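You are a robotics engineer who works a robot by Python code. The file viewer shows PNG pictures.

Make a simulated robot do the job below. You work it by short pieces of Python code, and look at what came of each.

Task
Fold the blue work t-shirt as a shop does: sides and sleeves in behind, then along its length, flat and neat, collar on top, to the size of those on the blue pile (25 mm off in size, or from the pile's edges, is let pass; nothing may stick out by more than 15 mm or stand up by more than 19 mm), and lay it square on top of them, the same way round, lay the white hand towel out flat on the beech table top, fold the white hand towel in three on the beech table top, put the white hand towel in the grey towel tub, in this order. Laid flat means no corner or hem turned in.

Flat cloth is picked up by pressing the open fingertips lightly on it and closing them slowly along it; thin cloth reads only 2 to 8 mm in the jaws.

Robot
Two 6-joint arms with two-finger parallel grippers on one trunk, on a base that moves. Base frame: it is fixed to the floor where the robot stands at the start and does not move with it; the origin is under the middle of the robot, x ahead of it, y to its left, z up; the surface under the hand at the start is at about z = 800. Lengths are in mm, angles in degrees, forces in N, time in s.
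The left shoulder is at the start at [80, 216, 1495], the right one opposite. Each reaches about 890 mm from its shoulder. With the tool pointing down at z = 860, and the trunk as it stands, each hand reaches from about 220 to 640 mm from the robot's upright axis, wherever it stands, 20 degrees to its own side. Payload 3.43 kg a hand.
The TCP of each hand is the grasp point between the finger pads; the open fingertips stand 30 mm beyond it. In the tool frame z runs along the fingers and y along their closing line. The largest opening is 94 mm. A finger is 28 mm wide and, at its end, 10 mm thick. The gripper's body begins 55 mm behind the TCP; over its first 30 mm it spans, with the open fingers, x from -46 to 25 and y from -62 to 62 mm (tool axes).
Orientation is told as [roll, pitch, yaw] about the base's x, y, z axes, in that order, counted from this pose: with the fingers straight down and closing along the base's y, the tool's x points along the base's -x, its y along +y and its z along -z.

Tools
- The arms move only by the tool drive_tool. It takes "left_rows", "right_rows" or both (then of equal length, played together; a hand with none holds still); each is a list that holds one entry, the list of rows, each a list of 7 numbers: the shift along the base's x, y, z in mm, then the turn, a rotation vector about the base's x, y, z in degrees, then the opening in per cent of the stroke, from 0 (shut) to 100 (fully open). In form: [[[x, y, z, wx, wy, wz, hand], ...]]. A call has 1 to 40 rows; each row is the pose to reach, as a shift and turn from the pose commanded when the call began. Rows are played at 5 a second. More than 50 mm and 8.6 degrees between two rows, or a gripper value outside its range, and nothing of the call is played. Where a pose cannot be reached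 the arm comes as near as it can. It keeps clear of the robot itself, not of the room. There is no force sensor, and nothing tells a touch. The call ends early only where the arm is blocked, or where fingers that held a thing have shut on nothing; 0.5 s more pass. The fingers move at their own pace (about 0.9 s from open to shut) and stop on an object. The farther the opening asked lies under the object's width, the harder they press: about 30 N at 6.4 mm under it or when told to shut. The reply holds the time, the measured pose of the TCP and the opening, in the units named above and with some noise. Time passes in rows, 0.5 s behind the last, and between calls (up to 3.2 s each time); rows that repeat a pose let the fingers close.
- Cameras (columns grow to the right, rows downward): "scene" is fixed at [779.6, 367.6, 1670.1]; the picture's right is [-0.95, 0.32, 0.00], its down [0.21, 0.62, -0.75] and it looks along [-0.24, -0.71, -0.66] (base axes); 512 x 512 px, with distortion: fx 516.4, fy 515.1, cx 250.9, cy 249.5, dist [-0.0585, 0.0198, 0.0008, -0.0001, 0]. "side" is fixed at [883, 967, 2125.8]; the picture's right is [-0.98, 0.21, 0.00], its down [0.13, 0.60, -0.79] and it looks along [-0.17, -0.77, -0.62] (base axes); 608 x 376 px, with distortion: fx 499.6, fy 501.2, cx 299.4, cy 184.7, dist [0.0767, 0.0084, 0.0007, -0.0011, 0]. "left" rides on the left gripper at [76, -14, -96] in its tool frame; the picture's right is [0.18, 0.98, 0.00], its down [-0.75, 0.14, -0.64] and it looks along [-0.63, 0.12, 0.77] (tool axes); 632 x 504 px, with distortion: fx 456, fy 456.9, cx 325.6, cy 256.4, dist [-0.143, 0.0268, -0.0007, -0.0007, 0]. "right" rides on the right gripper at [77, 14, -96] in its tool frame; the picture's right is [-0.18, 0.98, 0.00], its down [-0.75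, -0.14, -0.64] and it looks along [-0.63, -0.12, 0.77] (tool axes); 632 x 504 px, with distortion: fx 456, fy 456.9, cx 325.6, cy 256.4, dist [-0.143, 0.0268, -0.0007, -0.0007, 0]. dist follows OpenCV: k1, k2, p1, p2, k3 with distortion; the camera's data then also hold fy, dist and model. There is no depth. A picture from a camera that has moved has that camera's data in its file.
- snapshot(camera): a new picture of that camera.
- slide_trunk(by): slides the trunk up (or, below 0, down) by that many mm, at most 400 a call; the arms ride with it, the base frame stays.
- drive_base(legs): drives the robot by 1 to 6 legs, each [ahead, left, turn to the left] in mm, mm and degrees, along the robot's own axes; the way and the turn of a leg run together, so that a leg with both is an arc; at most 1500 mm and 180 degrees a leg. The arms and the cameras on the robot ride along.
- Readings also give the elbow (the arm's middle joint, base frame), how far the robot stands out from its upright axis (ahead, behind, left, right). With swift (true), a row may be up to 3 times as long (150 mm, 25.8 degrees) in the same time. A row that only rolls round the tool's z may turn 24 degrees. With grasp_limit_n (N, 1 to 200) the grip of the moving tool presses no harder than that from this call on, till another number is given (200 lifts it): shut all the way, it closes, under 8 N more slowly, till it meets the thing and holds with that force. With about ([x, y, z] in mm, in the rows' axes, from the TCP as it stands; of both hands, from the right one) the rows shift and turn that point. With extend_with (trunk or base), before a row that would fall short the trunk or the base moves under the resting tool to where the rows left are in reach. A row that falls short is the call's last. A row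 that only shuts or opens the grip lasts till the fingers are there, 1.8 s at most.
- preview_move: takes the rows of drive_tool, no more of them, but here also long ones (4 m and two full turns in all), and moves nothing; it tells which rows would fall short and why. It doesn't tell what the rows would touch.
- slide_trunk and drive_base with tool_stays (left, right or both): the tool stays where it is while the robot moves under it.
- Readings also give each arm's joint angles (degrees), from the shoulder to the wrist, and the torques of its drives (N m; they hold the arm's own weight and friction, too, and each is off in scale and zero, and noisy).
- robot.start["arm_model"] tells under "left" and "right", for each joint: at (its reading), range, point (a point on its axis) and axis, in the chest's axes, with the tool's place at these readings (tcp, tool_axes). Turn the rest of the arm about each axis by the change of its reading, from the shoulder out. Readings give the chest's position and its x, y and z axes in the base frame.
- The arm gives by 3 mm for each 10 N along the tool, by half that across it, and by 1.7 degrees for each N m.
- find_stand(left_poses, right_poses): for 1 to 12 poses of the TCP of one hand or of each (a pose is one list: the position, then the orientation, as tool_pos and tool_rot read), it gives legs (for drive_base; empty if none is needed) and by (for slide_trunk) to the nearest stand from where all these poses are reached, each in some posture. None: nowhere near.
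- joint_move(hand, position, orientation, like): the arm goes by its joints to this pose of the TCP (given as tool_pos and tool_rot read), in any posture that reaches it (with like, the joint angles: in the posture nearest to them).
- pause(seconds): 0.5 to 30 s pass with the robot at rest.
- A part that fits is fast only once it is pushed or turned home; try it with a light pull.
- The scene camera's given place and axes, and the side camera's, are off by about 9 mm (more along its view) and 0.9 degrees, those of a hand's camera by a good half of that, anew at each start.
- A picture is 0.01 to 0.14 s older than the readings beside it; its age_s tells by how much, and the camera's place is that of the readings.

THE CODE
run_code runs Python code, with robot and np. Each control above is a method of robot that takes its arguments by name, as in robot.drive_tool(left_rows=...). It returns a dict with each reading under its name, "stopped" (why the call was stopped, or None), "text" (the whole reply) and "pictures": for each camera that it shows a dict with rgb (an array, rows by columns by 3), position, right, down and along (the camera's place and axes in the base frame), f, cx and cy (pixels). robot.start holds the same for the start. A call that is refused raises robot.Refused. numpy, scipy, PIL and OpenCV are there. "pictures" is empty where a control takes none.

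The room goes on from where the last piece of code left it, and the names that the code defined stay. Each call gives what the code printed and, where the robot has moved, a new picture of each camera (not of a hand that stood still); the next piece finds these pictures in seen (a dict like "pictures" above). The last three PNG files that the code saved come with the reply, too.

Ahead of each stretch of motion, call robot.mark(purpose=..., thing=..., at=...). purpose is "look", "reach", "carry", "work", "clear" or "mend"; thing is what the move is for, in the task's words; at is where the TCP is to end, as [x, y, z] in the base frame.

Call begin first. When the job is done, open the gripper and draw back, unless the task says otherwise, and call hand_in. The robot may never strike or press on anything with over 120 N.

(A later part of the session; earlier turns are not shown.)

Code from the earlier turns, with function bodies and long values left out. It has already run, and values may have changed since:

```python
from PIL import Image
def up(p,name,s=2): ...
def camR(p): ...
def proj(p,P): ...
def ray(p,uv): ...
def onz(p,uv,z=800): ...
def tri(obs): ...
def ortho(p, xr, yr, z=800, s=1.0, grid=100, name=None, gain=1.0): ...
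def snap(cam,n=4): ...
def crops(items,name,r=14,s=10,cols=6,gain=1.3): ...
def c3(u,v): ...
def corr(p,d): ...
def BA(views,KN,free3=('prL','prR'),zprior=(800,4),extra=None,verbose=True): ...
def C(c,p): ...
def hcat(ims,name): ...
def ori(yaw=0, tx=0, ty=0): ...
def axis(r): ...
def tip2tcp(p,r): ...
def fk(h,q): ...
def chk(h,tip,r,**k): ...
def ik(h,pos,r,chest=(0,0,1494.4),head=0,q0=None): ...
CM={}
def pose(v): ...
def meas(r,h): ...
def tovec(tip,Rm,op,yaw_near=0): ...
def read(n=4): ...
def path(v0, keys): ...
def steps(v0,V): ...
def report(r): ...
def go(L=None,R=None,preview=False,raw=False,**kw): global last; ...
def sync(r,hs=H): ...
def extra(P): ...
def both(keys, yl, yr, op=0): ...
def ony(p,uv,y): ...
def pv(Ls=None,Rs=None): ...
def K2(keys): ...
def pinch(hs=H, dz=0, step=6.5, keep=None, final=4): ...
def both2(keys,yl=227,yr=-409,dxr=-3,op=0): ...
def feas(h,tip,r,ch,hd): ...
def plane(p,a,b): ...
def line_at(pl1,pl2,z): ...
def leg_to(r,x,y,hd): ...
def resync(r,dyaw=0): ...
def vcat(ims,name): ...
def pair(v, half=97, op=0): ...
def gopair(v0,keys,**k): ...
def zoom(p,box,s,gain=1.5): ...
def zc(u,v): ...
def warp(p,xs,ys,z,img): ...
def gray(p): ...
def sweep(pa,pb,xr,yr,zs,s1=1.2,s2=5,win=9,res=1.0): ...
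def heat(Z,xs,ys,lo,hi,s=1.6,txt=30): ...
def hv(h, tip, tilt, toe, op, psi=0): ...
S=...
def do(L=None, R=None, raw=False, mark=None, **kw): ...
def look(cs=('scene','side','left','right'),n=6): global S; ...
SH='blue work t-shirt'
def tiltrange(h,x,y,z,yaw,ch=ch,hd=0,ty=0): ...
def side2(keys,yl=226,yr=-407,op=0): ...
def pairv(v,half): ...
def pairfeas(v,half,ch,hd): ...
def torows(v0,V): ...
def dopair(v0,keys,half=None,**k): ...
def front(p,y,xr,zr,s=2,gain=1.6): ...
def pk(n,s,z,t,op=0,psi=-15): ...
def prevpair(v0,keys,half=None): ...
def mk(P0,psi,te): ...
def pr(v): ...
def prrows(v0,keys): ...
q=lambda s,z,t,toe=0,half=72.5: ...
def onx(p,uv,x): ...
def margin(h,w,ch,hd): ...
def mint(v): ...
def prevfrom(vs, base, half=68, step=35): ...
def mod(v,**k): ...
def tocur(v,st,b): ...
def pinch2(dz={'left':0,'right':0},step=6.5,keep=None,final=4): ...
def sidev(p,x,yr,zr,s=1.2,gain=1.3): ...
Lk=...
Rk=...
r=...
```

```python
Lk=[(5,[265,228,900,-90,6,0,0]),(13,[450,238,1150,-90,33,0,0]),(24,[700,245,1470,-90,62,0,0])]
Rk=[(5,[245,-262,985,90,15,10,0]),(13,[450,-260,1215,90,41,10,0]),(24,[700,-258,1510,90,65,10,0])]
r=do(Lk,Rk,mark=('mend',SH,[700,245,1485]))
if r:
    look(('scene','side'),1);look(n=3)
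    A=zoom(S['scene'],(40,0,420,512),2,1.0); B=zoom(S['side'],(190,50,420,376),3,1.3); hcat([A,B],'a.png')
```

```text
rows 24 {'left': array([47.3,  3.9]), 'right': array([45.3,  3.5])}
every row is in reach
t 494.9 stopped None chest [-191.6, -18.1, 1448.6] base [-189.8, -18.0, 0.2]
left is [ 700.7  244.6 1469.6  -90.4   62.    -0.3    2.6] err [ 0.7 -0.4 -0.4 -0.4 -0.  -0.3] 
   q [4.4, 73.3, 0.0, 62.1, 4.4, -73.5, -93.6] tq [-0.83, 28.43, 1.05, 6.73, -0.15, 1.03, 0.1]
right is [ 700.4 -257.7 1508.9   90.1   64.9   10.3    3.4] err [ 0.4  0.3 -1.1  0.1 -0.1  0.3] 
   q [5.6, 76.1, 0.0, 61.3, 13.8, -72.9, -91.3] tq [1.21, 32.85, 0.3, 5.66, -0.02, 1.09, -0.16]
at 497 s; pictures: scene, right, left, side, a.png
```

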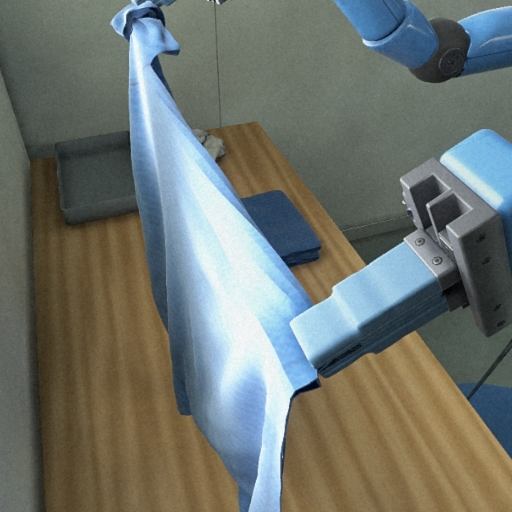

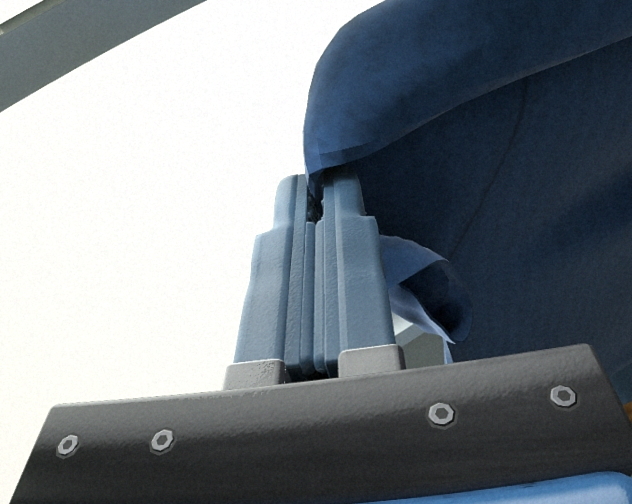

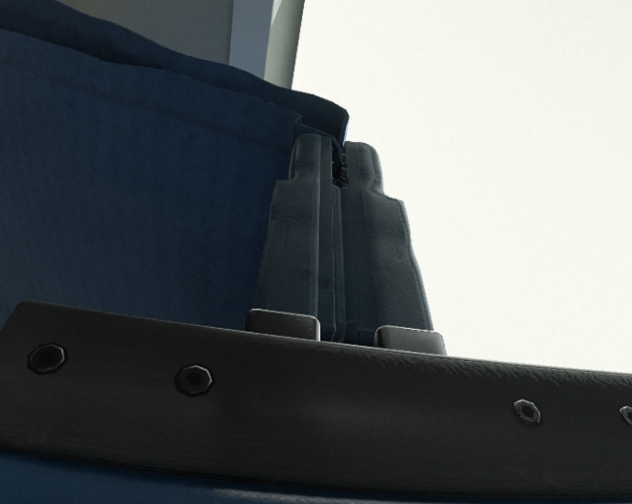

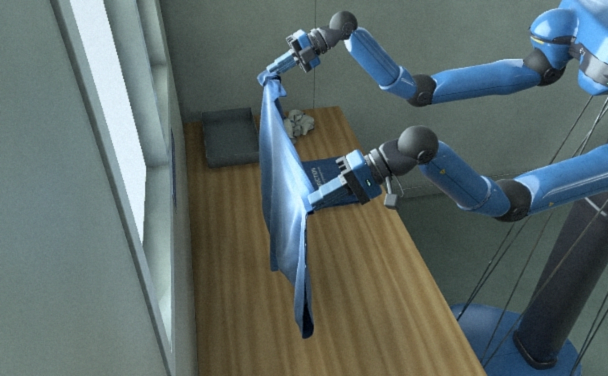

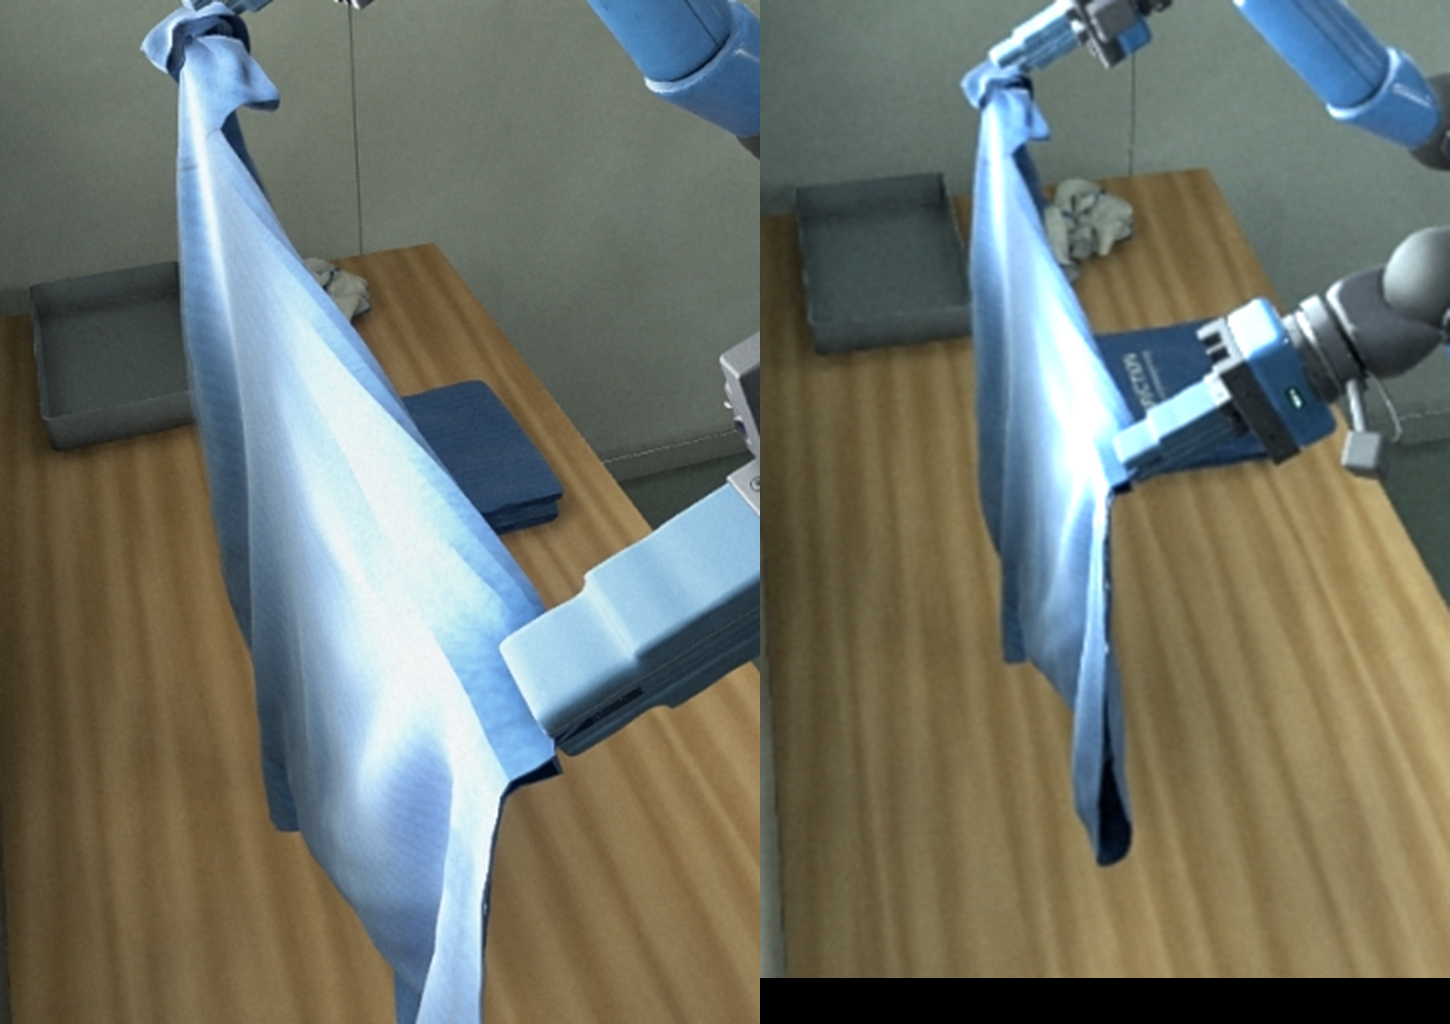

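```python
look(n=8)
print(tri([(S['scene'],(182,415)),(S['side'],(273,270))])[0].round())
print([onz(S['side'],(306,338),z).round() for z in (950,1000,1050)])
hcat([zoom(S['right'],(250,0,632,400),2,2.6),zoom(S['left'],(0,0,400,400),2,3)],'a.png')
```

```text
[745. -61. 946.]
[array([[698., 197., 950.]]), array([[ 706.,  230., 1000.]]), array([[ 713.,  263., 1050.]])]
at 497 s; pictures: a.png
```

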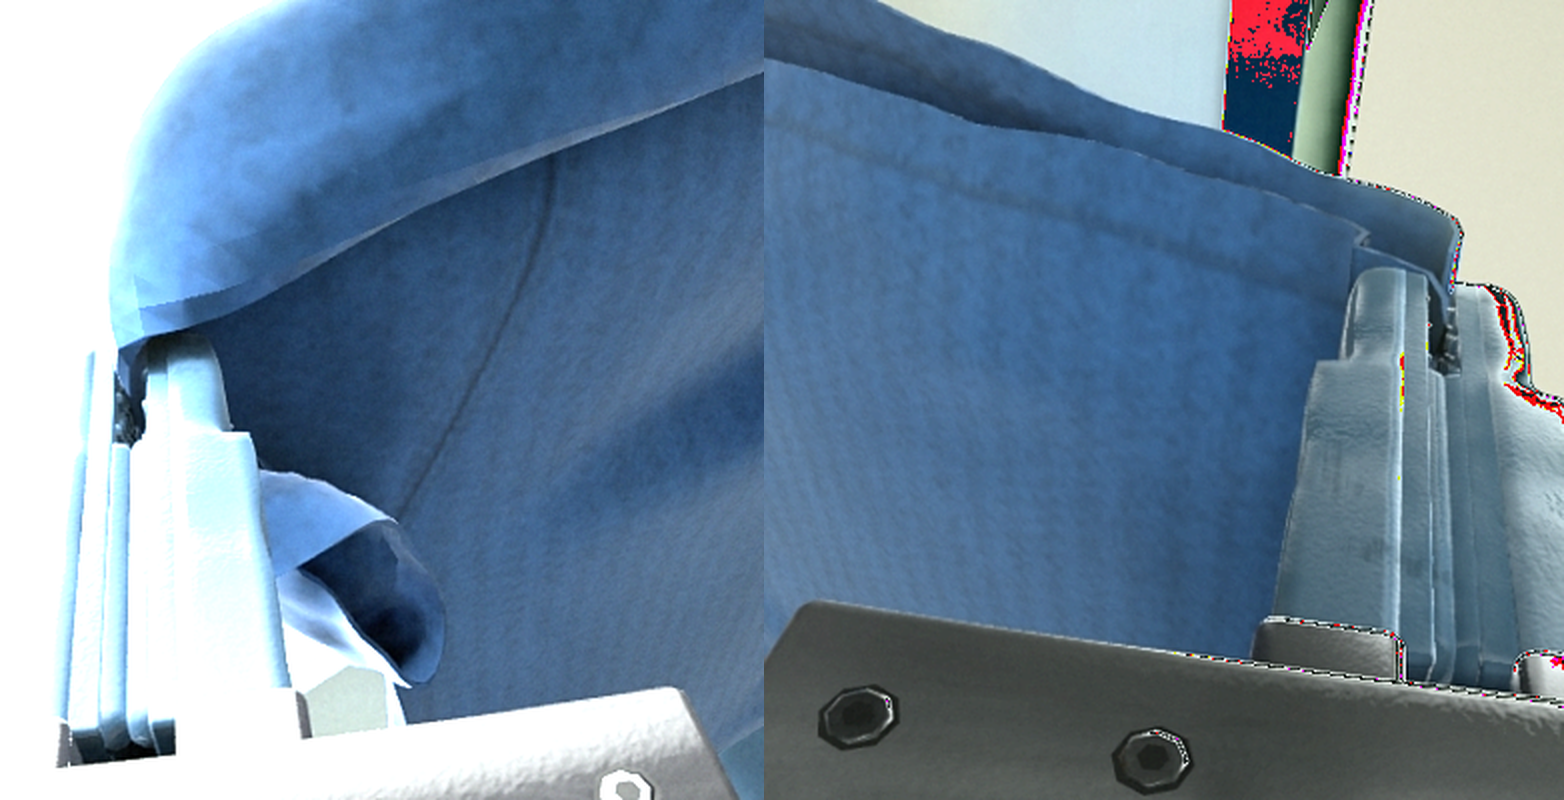

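```python
r=do([(6,[690,238,1578,-90,72,0,0])],[(6,[700,-258,1478,90,62,10,0])])
if r:
    look(('scene','side'),1);look(n=3)
    A=zoom(S['scene'],(40,0,420,512),2,1.0); B=zoom(S['side'],(190,50,420,376),3,1.3); hcat([A,B],'a.png')
```

```text
rows 6 {'left': array([25.1,  2.4]), 'right': array([7.4, 0.7])}
every row is in reach
t 498.7 stopped None chest [-191.6, -18.1, 1448.6] base [-189.8, -18.0, 0.2]
left is [ 690.8  237.8 1577.9  -90.1   71.6   -0.1    2.6] err [ 0.8 -0.2 -0.1 -0.1 -0.4 -0.1] 
   q [3.9, 79.4, 0.0, 64.2, 4.0, -72.1, -92.5] tq [-0.81, 29.05, 1.09, 6.51, -0.27, 1.14, 0.15]
right is [ 700.  -257.8 1477.4   90.2   62.2   10.5    3.4] err [-0.   0.2 -0.6  0.2  0.2  0.5] 
   q [5.7, 73.9, 0.0, 61.7, 14.0, -73.7, -91.6] tq [0.94, 32.44, 0.35, 5.63, -0.19, 0.95, -0.11]
at 501 s; pictures: scene, right, left, side, a.png
```

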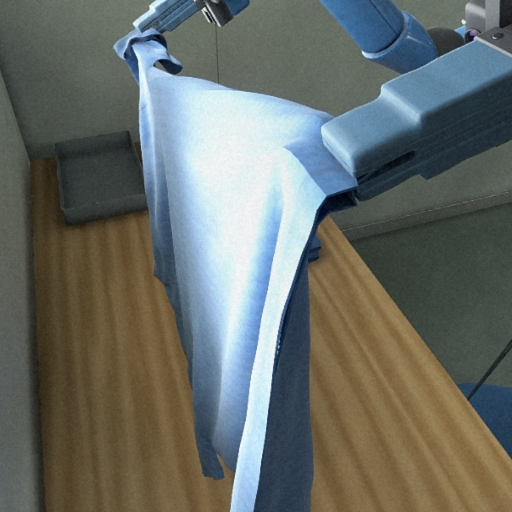

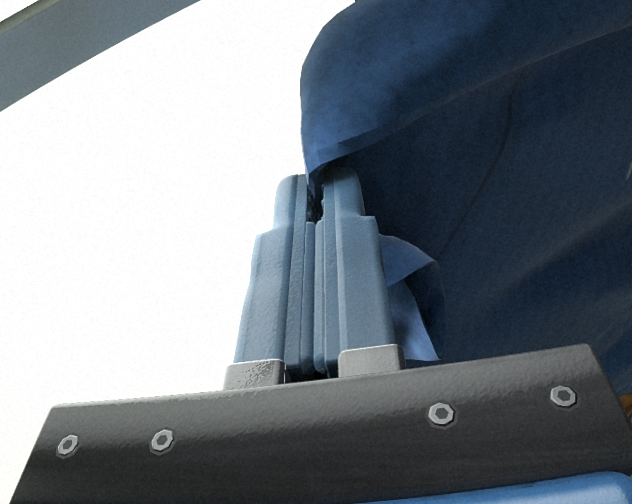

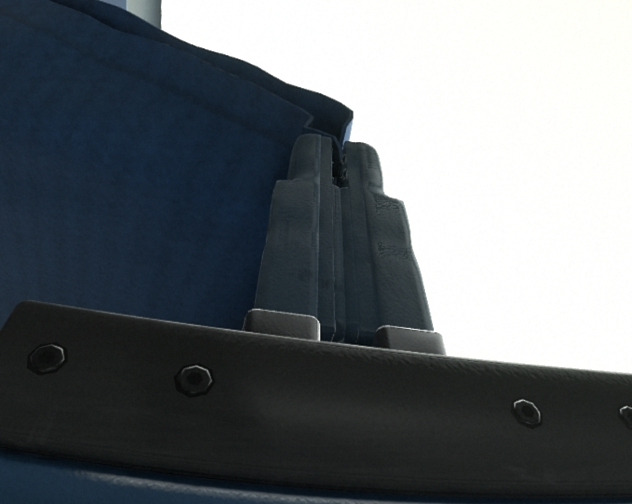

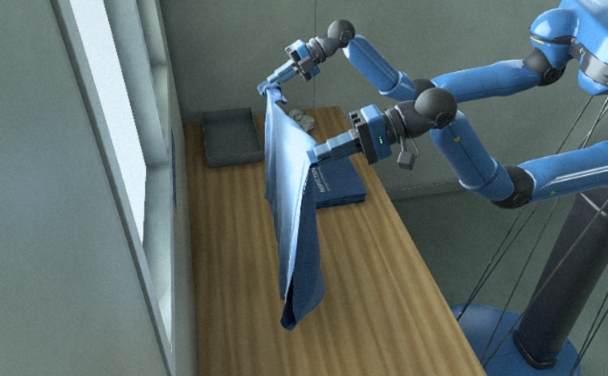

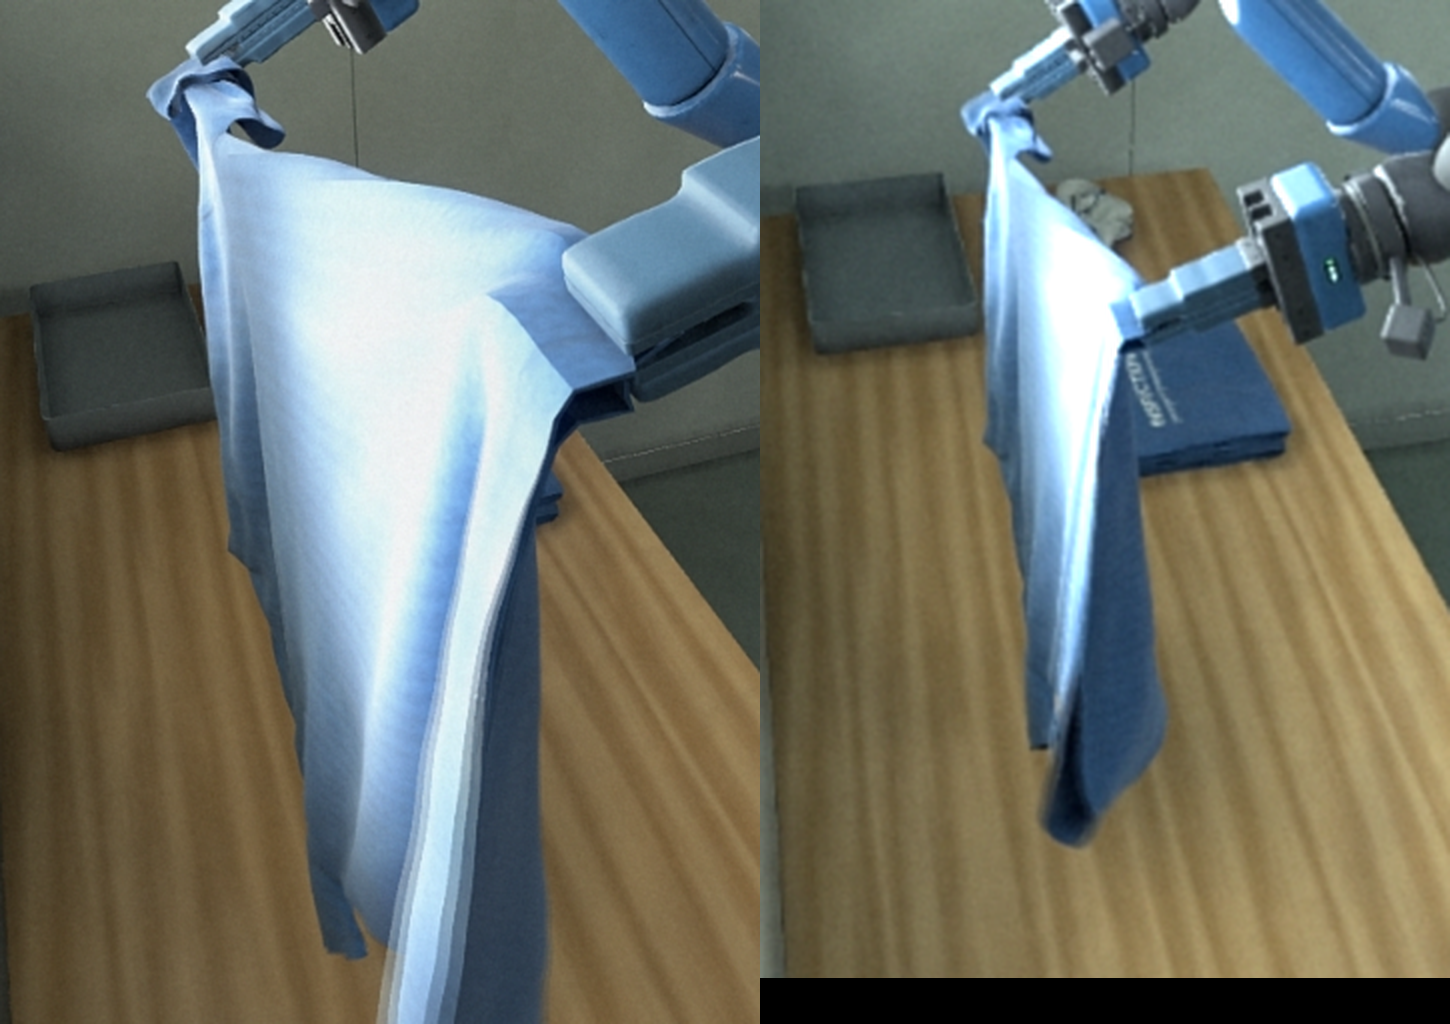

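```python
Lk=[(7,[738,112,1505,-102,68,0,0]),(12,[655,128,1335,-102,54,0,0]),(16,[535,156,1200,-102,40,0,0]),(22,[375,198,1045,-98,22,0,0])]
Rk=[(7,[690,-392,1500,80,64,10,0]),(12,[552,-366,1338,80,52,10,0]),(16,[418,-338,1203,80,40,10,0]),(22,[292,-293,1080,84,30,10,0])]
V=path(CM['left'],Lk)[:,:3]-path(CM['right'],Rk)[:,:3]; print(np.linalg.norm(V,axis=1).round())
r=do(Lk,Rk,mark=('mend',SH,[375,198,1072]))
if r:
    look(n=3)
    A=ortho(S['side'],(250,900),(-480,340),z=806,s=1.3,gain=1.4,name='a.png')
    B=ortho(S['scene'],(250,900),(-480,340),z=806,s=1.3,gain=1.4,name='b.png')
```

```text
[506. 505. 505. 505. 505. 506. 506. 506. 506. 505. 505. 505. 505. 507. 508. 508. 506. 505. 503. 501. 500. 499.]
steps too long right 54.6 3.3
at 501 s; pictures: none, as the robot has not moved
```

```python
ns=[8,14,19,26]
Lk=[(n,k[1]) for n,k in zip(ns,Lk)]; Rk=[(n,k[1]) for n,k in zip(ns,Rk)]
r=do(Lk,Rk,mark=('mend',SH,[375,198,1072]))
if r:
    look(n=3)
    A=ortho(S['side'],(250,900),(-480,340),z=806,s=1.3,gain=1.4,name='a.png')
    B=ortho(S['scene'],(250,900),(-480,340),z=806,s=1.3,gain=1.4,name='b.png')
```

```text
rows 26 {'left': array([41.2,  3.5]), 'right': array([45. ,  2.6])}
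every row is in reach
t 506.5 stopped None chest [-192.0, -18.4, 1448.6] base [-189.7, -18.0, 0.2]
left is [ 375.3  197.3 1044.9  -98.2   22.1   -0.1    2.6] err [ 0.3 -0.7 -0.1 -0.2  0.1 -0.1] 
   q [-0.1, 13.6, 0.0, 112.6, 0.1, -104.1, -98.2] tq [-1.59, 16.32, 1.1, 6.21, -0.07, 0.33, 0.11]
right is [ 291.5 -293.1 1080.1   83.6   30.1   10.1    3.2] err [-0.5 -0.1  0.1 -0.4  0.1  0.1] 
   q [19.2, 1.6, 0.0, 132.1, 19.6, -106.6, -92.5] tq [-0.86, 10.84, 0.17, 4.76, 0.16, 0.52, -0.1]
at 508 s; pictures: scene, right, left, side, a.png, b.png
```

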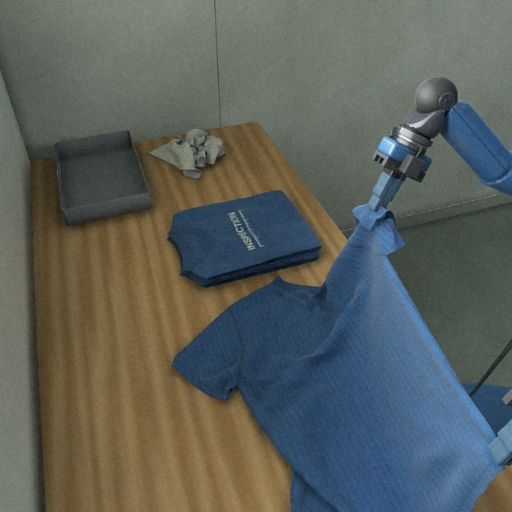

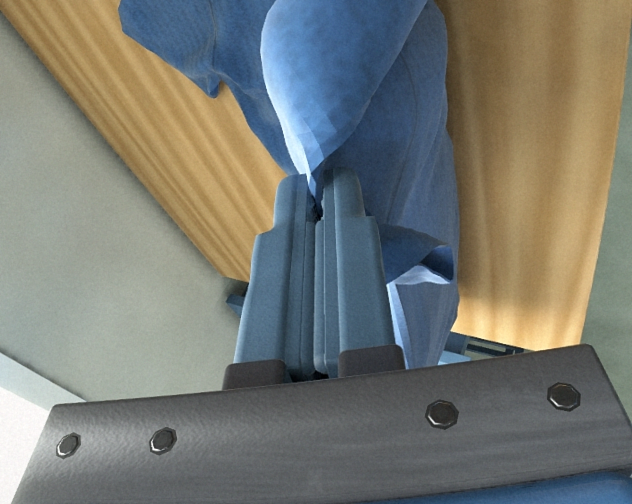

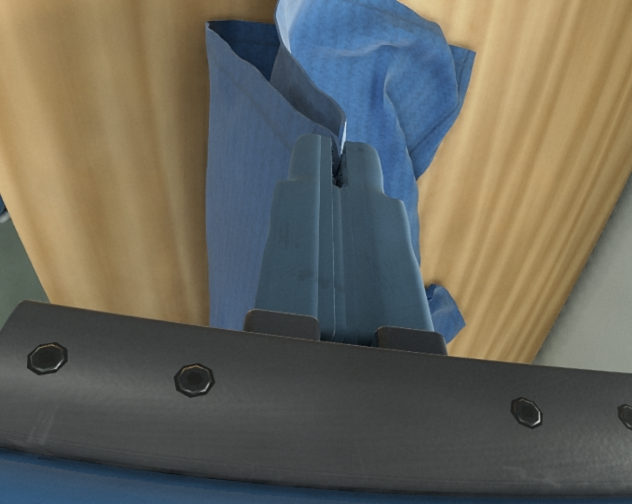

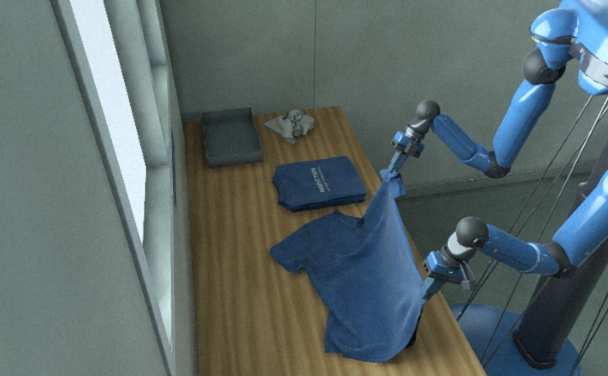

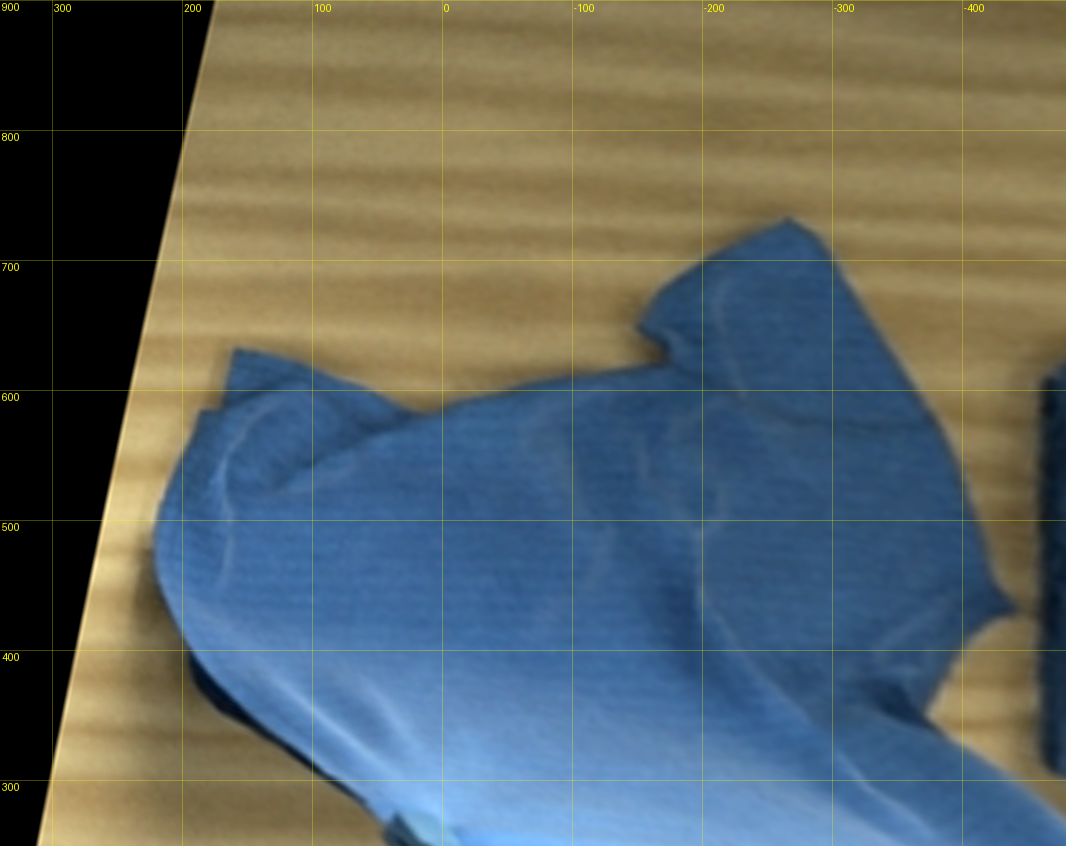

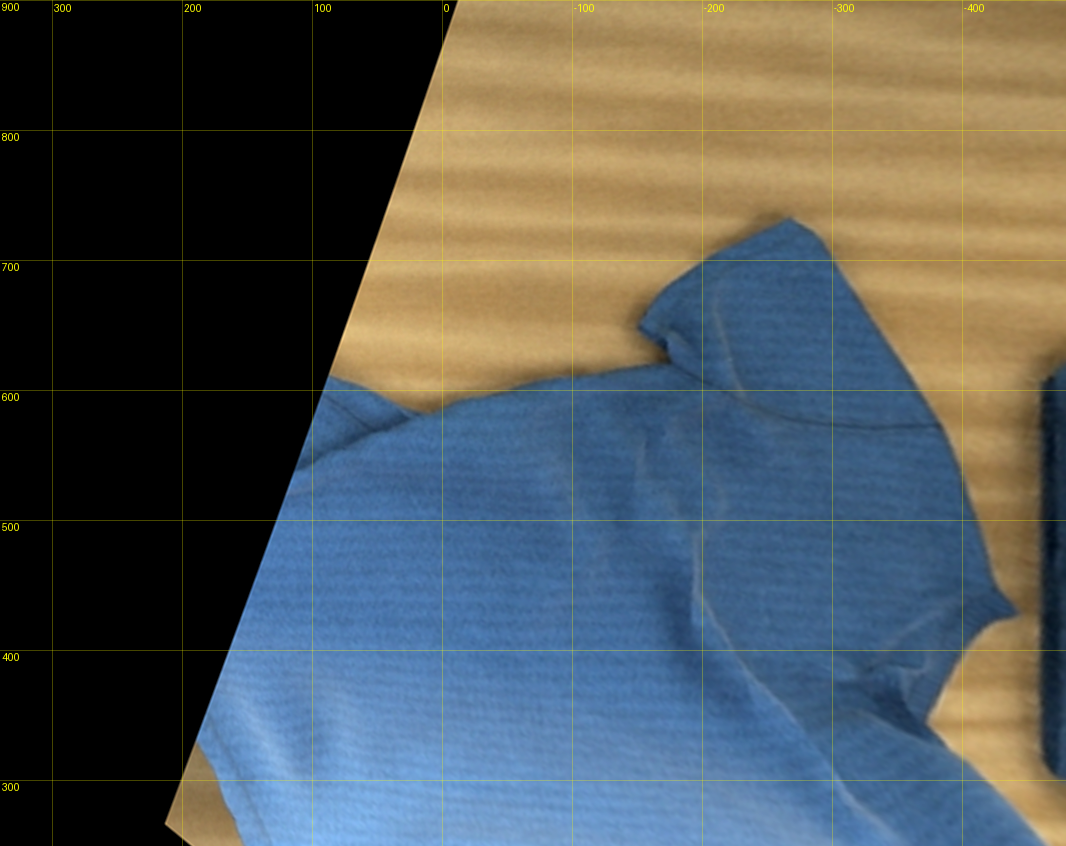

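```python
Lk=[(9,[212,212,890,-92,6,0,0])]
Rk=[(9,[195,-290,992,88,18,10,0])]
V=path(CM['left'],Lk)[:,:3]-path(CM['right'],Rk)[:,:3]; print(np.linalg.norm(V,axis=1).round())
r=do(Lk,Rk,mark=('work',SH,[212,212,920]))
if r:
    look(n=4)
    A=ortho(S['side'],(150,800),(-480,340),z=806,s=1.4,gain=1.4,name='a.png')
    B=ortho(S['scene'],(150,800),(-480,340),z=806,s=1.4,gain=1.4,name='b.png')
```

```text
[499. 500. 501. 503. 505. 507. 510. 512. 513.]
rows 9 {'left': array([36.2,  2.8]), 'right': array([20.8,  2. ])}
every row is in reach
t 509.9 stopped None chest [-192.2, -18.2, 1448.6] base [-189.7, -18.0, 0.2]
left is [212.2 211.6 890.1 -91.9   6.2  -0.2   2.6] err [ 0.2 -0.4  0.1  0.1  0.2 -0.2] 
   q [2.7, -8.6, 0.0, 112.2, 0.5, -97.5, -94.7] tq [-1.65, 9.31, 1.14, 7.08, -0.21, -0.06, 0.11]
right is [ 194.7 -290.1  991.7   87.8   18.2   10.1    3.2] err [-0.3 -0.1 -0.3 -0.2  0.2  0.1] 
   q [22.6, -12.4, 0.0, 132.0, 16.8, -105.6, -103.8] tq [-0.39, 7.1, 0.55, 5.83, 0.1, 0.18, -0.08]
at 510 s; pictures: scene, right, left, side, a.png, b.png
```

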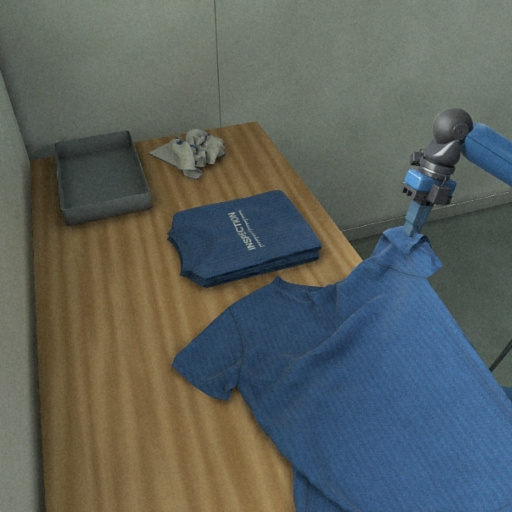

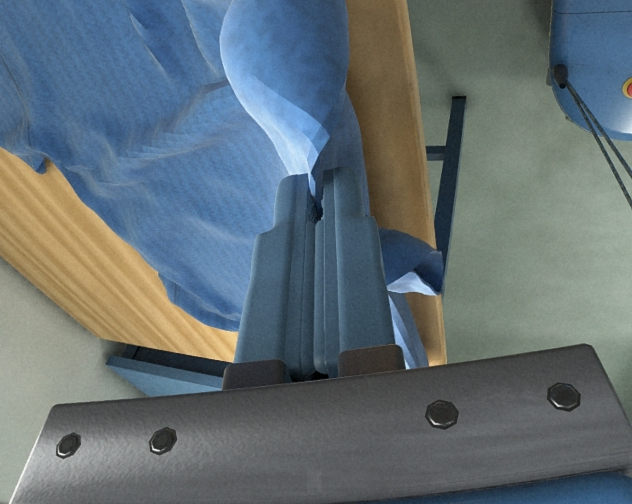

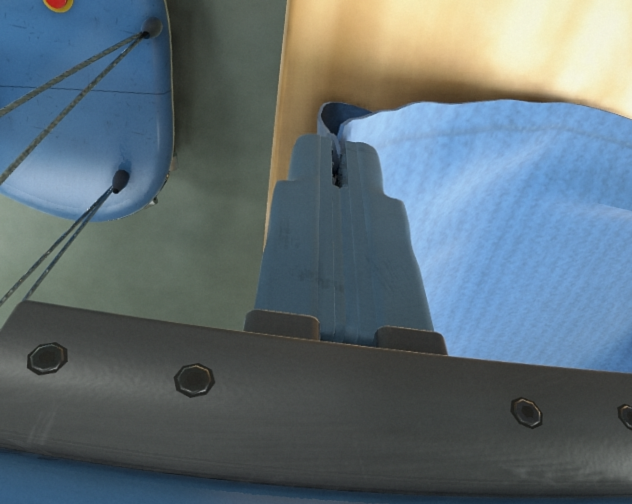

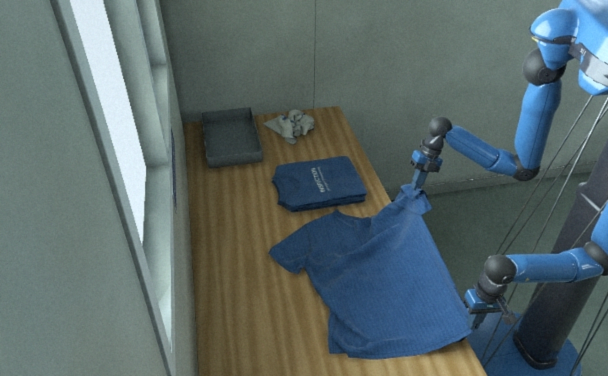

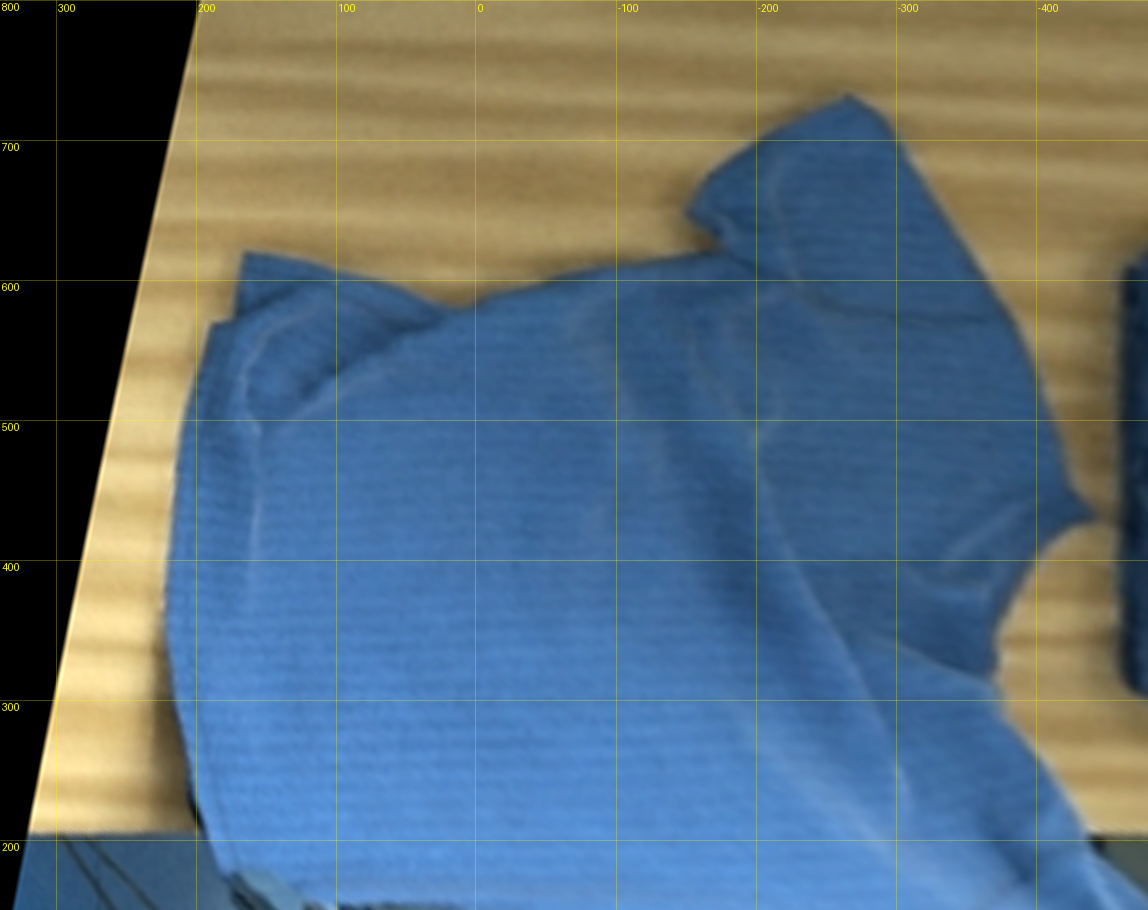

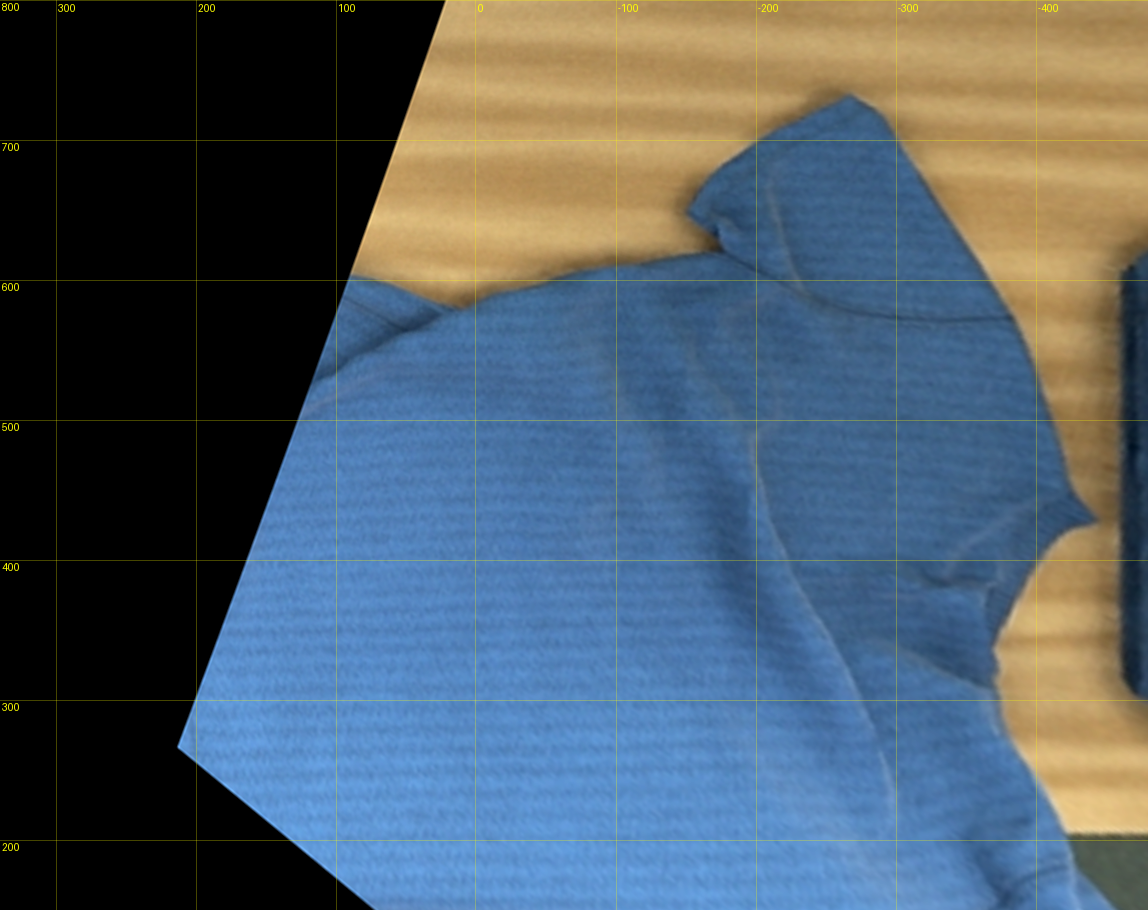

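```python
Lk=[(5,[300,205,985,-96,15,0,0]),(13,[480,172,1165,-100,36,0,0])]
for yaw,tx,ty in ((130,32,38),(125,35,30),(120,38,25)):
    Rk=[(5,[280,-298,1075,105,26,22,0]),(13,[425,-325,1225,yaw,tx,ty,0])]
    V=path(CM['left'],Lk)[:,:3]-path(CM['right'],Rk)[:,:3]; print(np.linalg.norm(V,axis=1).round())
    r=do(Lk,Rk,mark=('mend',SH,[425,-340,1250]))
    if r: break
if r:
    look(n=4)
    zoom(S['scene'],(150,60,450,440),3,1.4).save('a.png')
```

```text
[512. 512. 512. 512. 511. 511. 510. 508. 507. 506. 505. 504. 504.]
rows 13 {'left': array([40.8,  3.5]), 'right': array([34.2,  5.6])}
every row is in reach
t 513.4 stopped None chest [-191.9, -18.4, 1448.6] base [-189.8, -18.0, 0.2]
left is [ 480.3  171.6 1164.5  -99.8   35.6    0.     2.6] err [ 0.3 -0.4 -0.5  0.2 -0.4  0. ] 
   q [-3.3, 29.5, 0.0, 106.9, -1.9, -100.8, -97.5] tq [-1.13, 19.76, 1.1, 6.39, -0.05, 0.71, 0.07]
right is [ 424.3 -325.1 1224.1  129.8   31.8   37.7    3.2] err [-0.7 -0.1 -0.9 -0.2 -0.2 -0.3] 
   q [28.5, 34.3, 0.0, 102.7, 53.2, -111.8, -125.9] tq [-0.35, 23.3, 0.46, 4.97, 0.81, 0.7, -0.22]
at 515 s; pictures: scene, right, left, side, a.png
```

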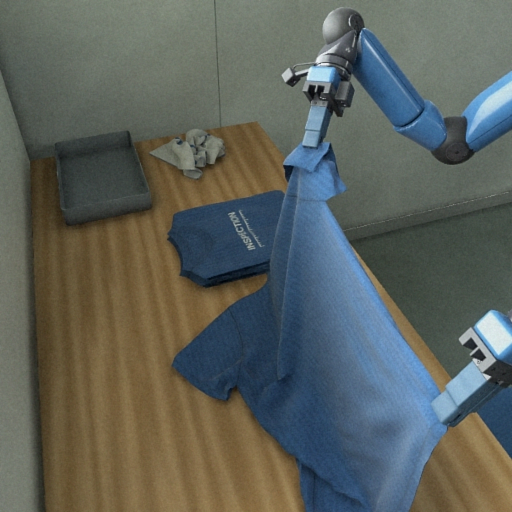

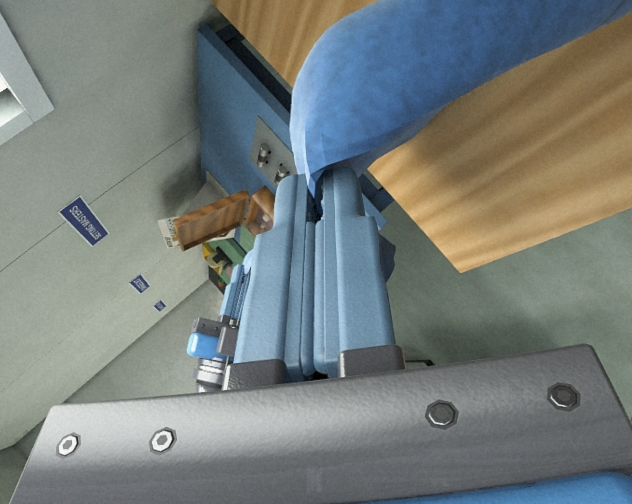

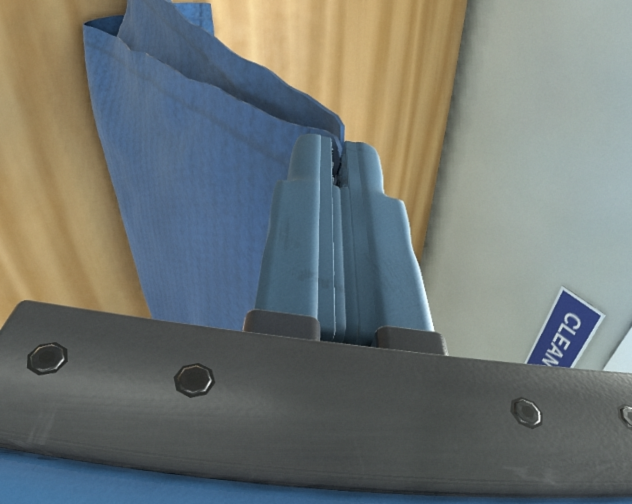

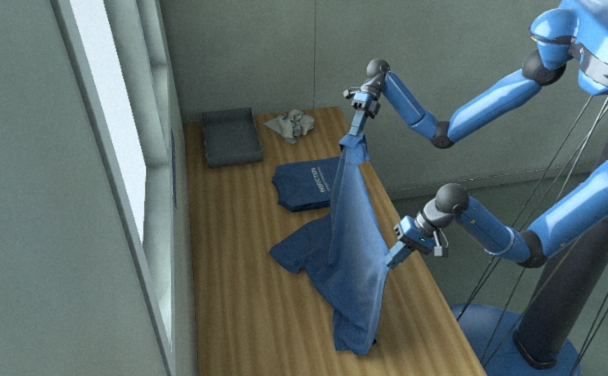

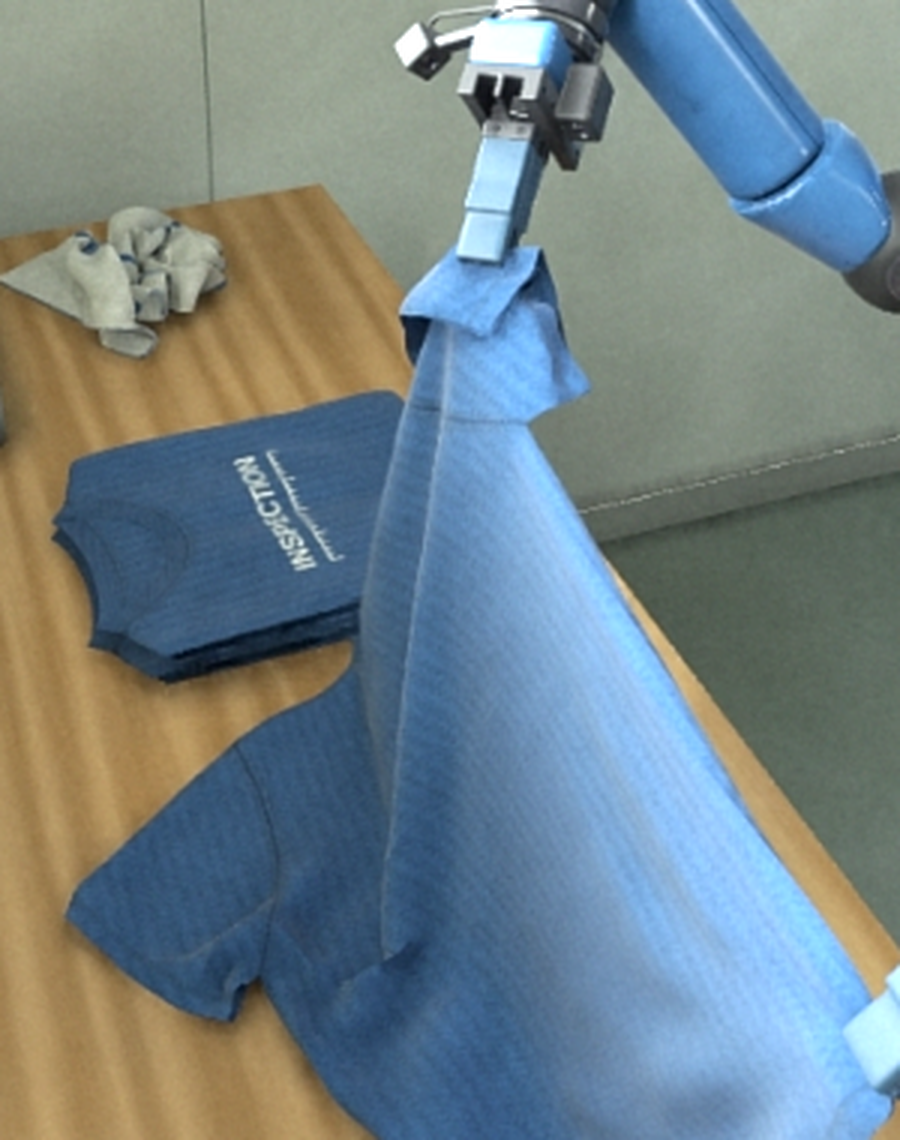

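```python
Lk=[(7,[585,38,1292,-108,50,0,0])]
for yaw,tx,ty in ((112,42,24),(105,45,18),(100,48,12)):
    Rk=[(7,[420,-440,1228,yaw,tx,ty,0])]
    V=path(CM['left'],Lk)[:,:3]-path(CM['right'],Rk)[:,:3]; print(np.linalg.norm(V,axis=1).round())
    r=do(Lk,Rk)
    if r: break
if r:
    look(n=4)
    hcat([zoom(S['scene'],(150,60,450,440),2,1.4),zoom(S['side'],(260,80,440,330),3,1.4)],'a.png')
```

```text
[503. 500. 499. 501. 504. 508. 510.]
rows 7 {'left': array([44. ,  3.4]), 'right': array([23.2,  4. ])}
every row is in reach
t 517.0 stopped None chest [-191.8, -18.3, 1448.6] base [-189.8, -18.0, 0.2]
left is [ 585.3   37.5 1292.3 -108.    50.1    0.1    2.6] err [ 0.3 -0.5  0.3  0.   0.1  0.1] 
   q [-17.3, 48.7, 0.0, 88.0, -13.3, -87.9, -96.2] tq [-0.94, 24.84, 1.06, 6.83, -0.37, 0.97, 0.09]
right is [ 419.2 -440.4 1227.6  112.1   41.7   24.     3.2] err [-0.8 -0.4 -0.4  0.1 -0.3  0. ] 
   q [37.9, 35.2, 0.0, 102.7, 46.4, -107.8, -122.9] tq [0.4, 24.3, 0.15, 4.88, 0.72, 0.58, -0.06]
at 520 s; pictures: scene, right, left, side, a.png
```

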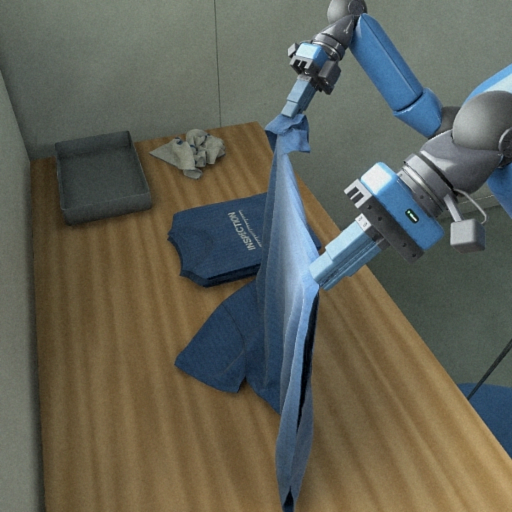

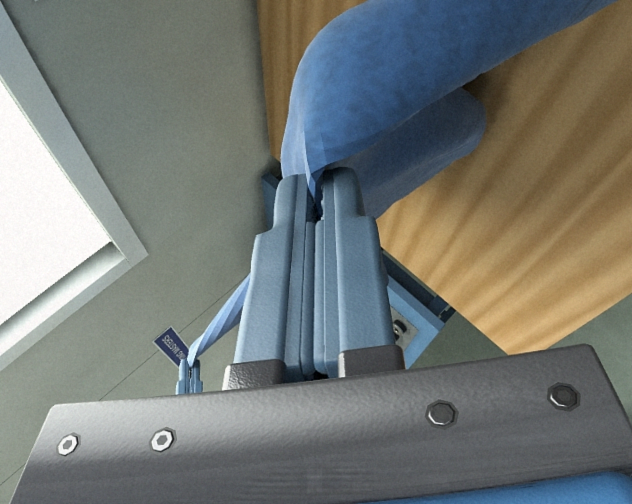

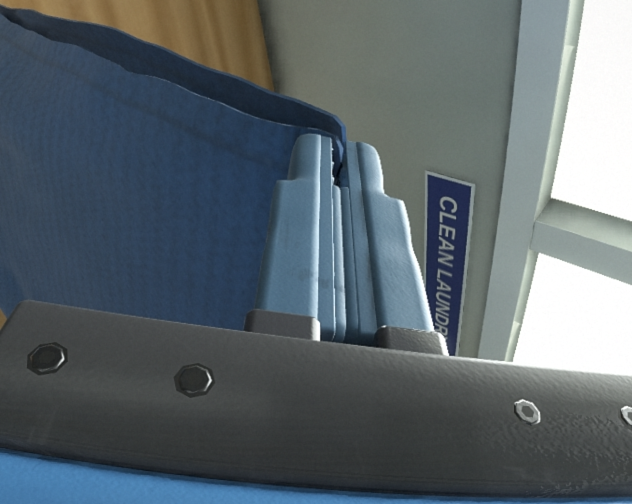

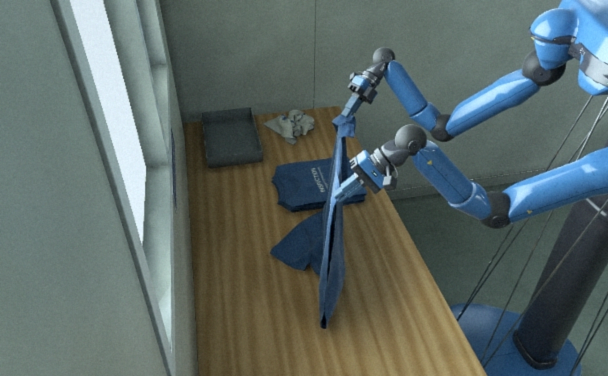

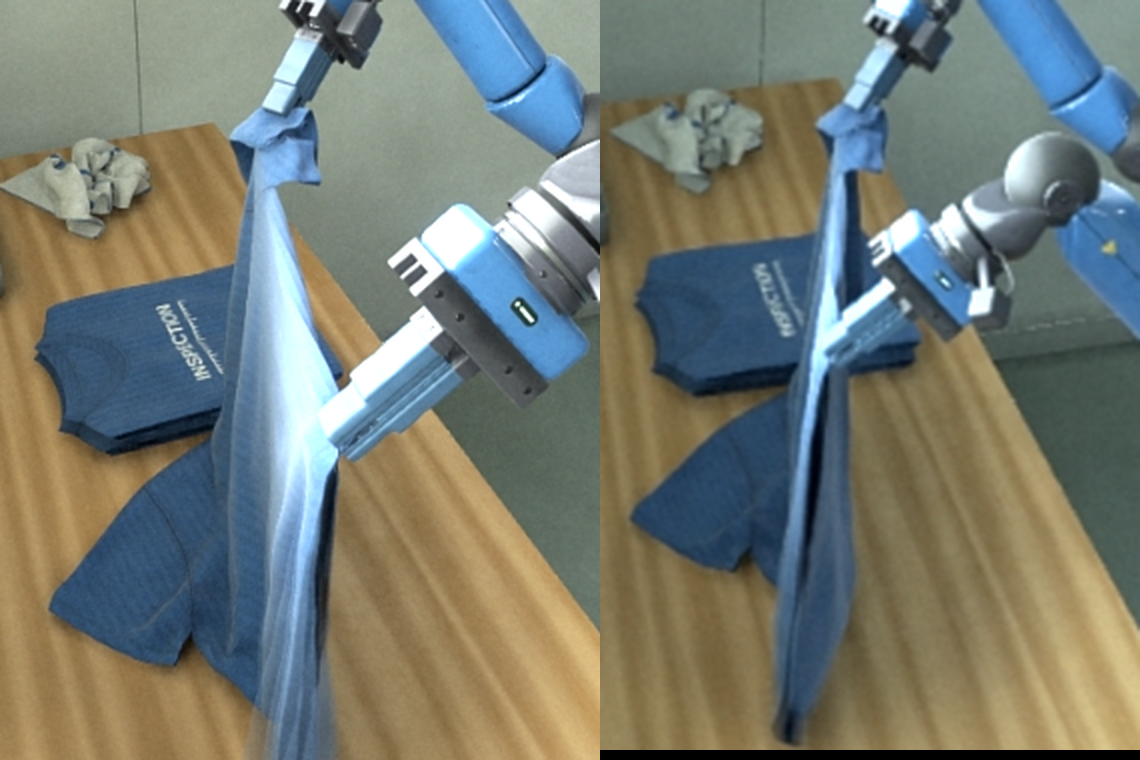

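```python
Lk=[(10,[440,92,1140,-108,34,0,0])]
Rk=[(10,[262,-392,1070,112,26,18,0])]
V=path(CM['left'],Lk)[:,:3]-path(CM['right'],Rk)[:,:3]; print(np.linalg.norm(V,axis=1).round())
r=do(Lk,Rk,mark=('mend',SH,[262,-400,1095]))
if r:
    look(n=4)
    hcat([zoom(S['scene'],(150,100,450,512),2,1.4),zoom(S['side'],(260,100,480,376),3,1.4)],'a.png')
```

```text
[510. 511. 512. 513. 515. 517. 518. 519. 520. 520.]
rows 10 {'left': array([30.9,  2.4]), 'right': array([32.7,  2.5])}
right hand would fall short: row 9, 10 (row 9: joint 5 at its end (1 is at the shoulder); short by 16.0 mm and 2.0 degrees; the last pose is in reach with the trunk moved by 50.0 mm; with extend_with the robot looks for a place from which the rows are in reach)
at 520 s; pictures: scene, side
```

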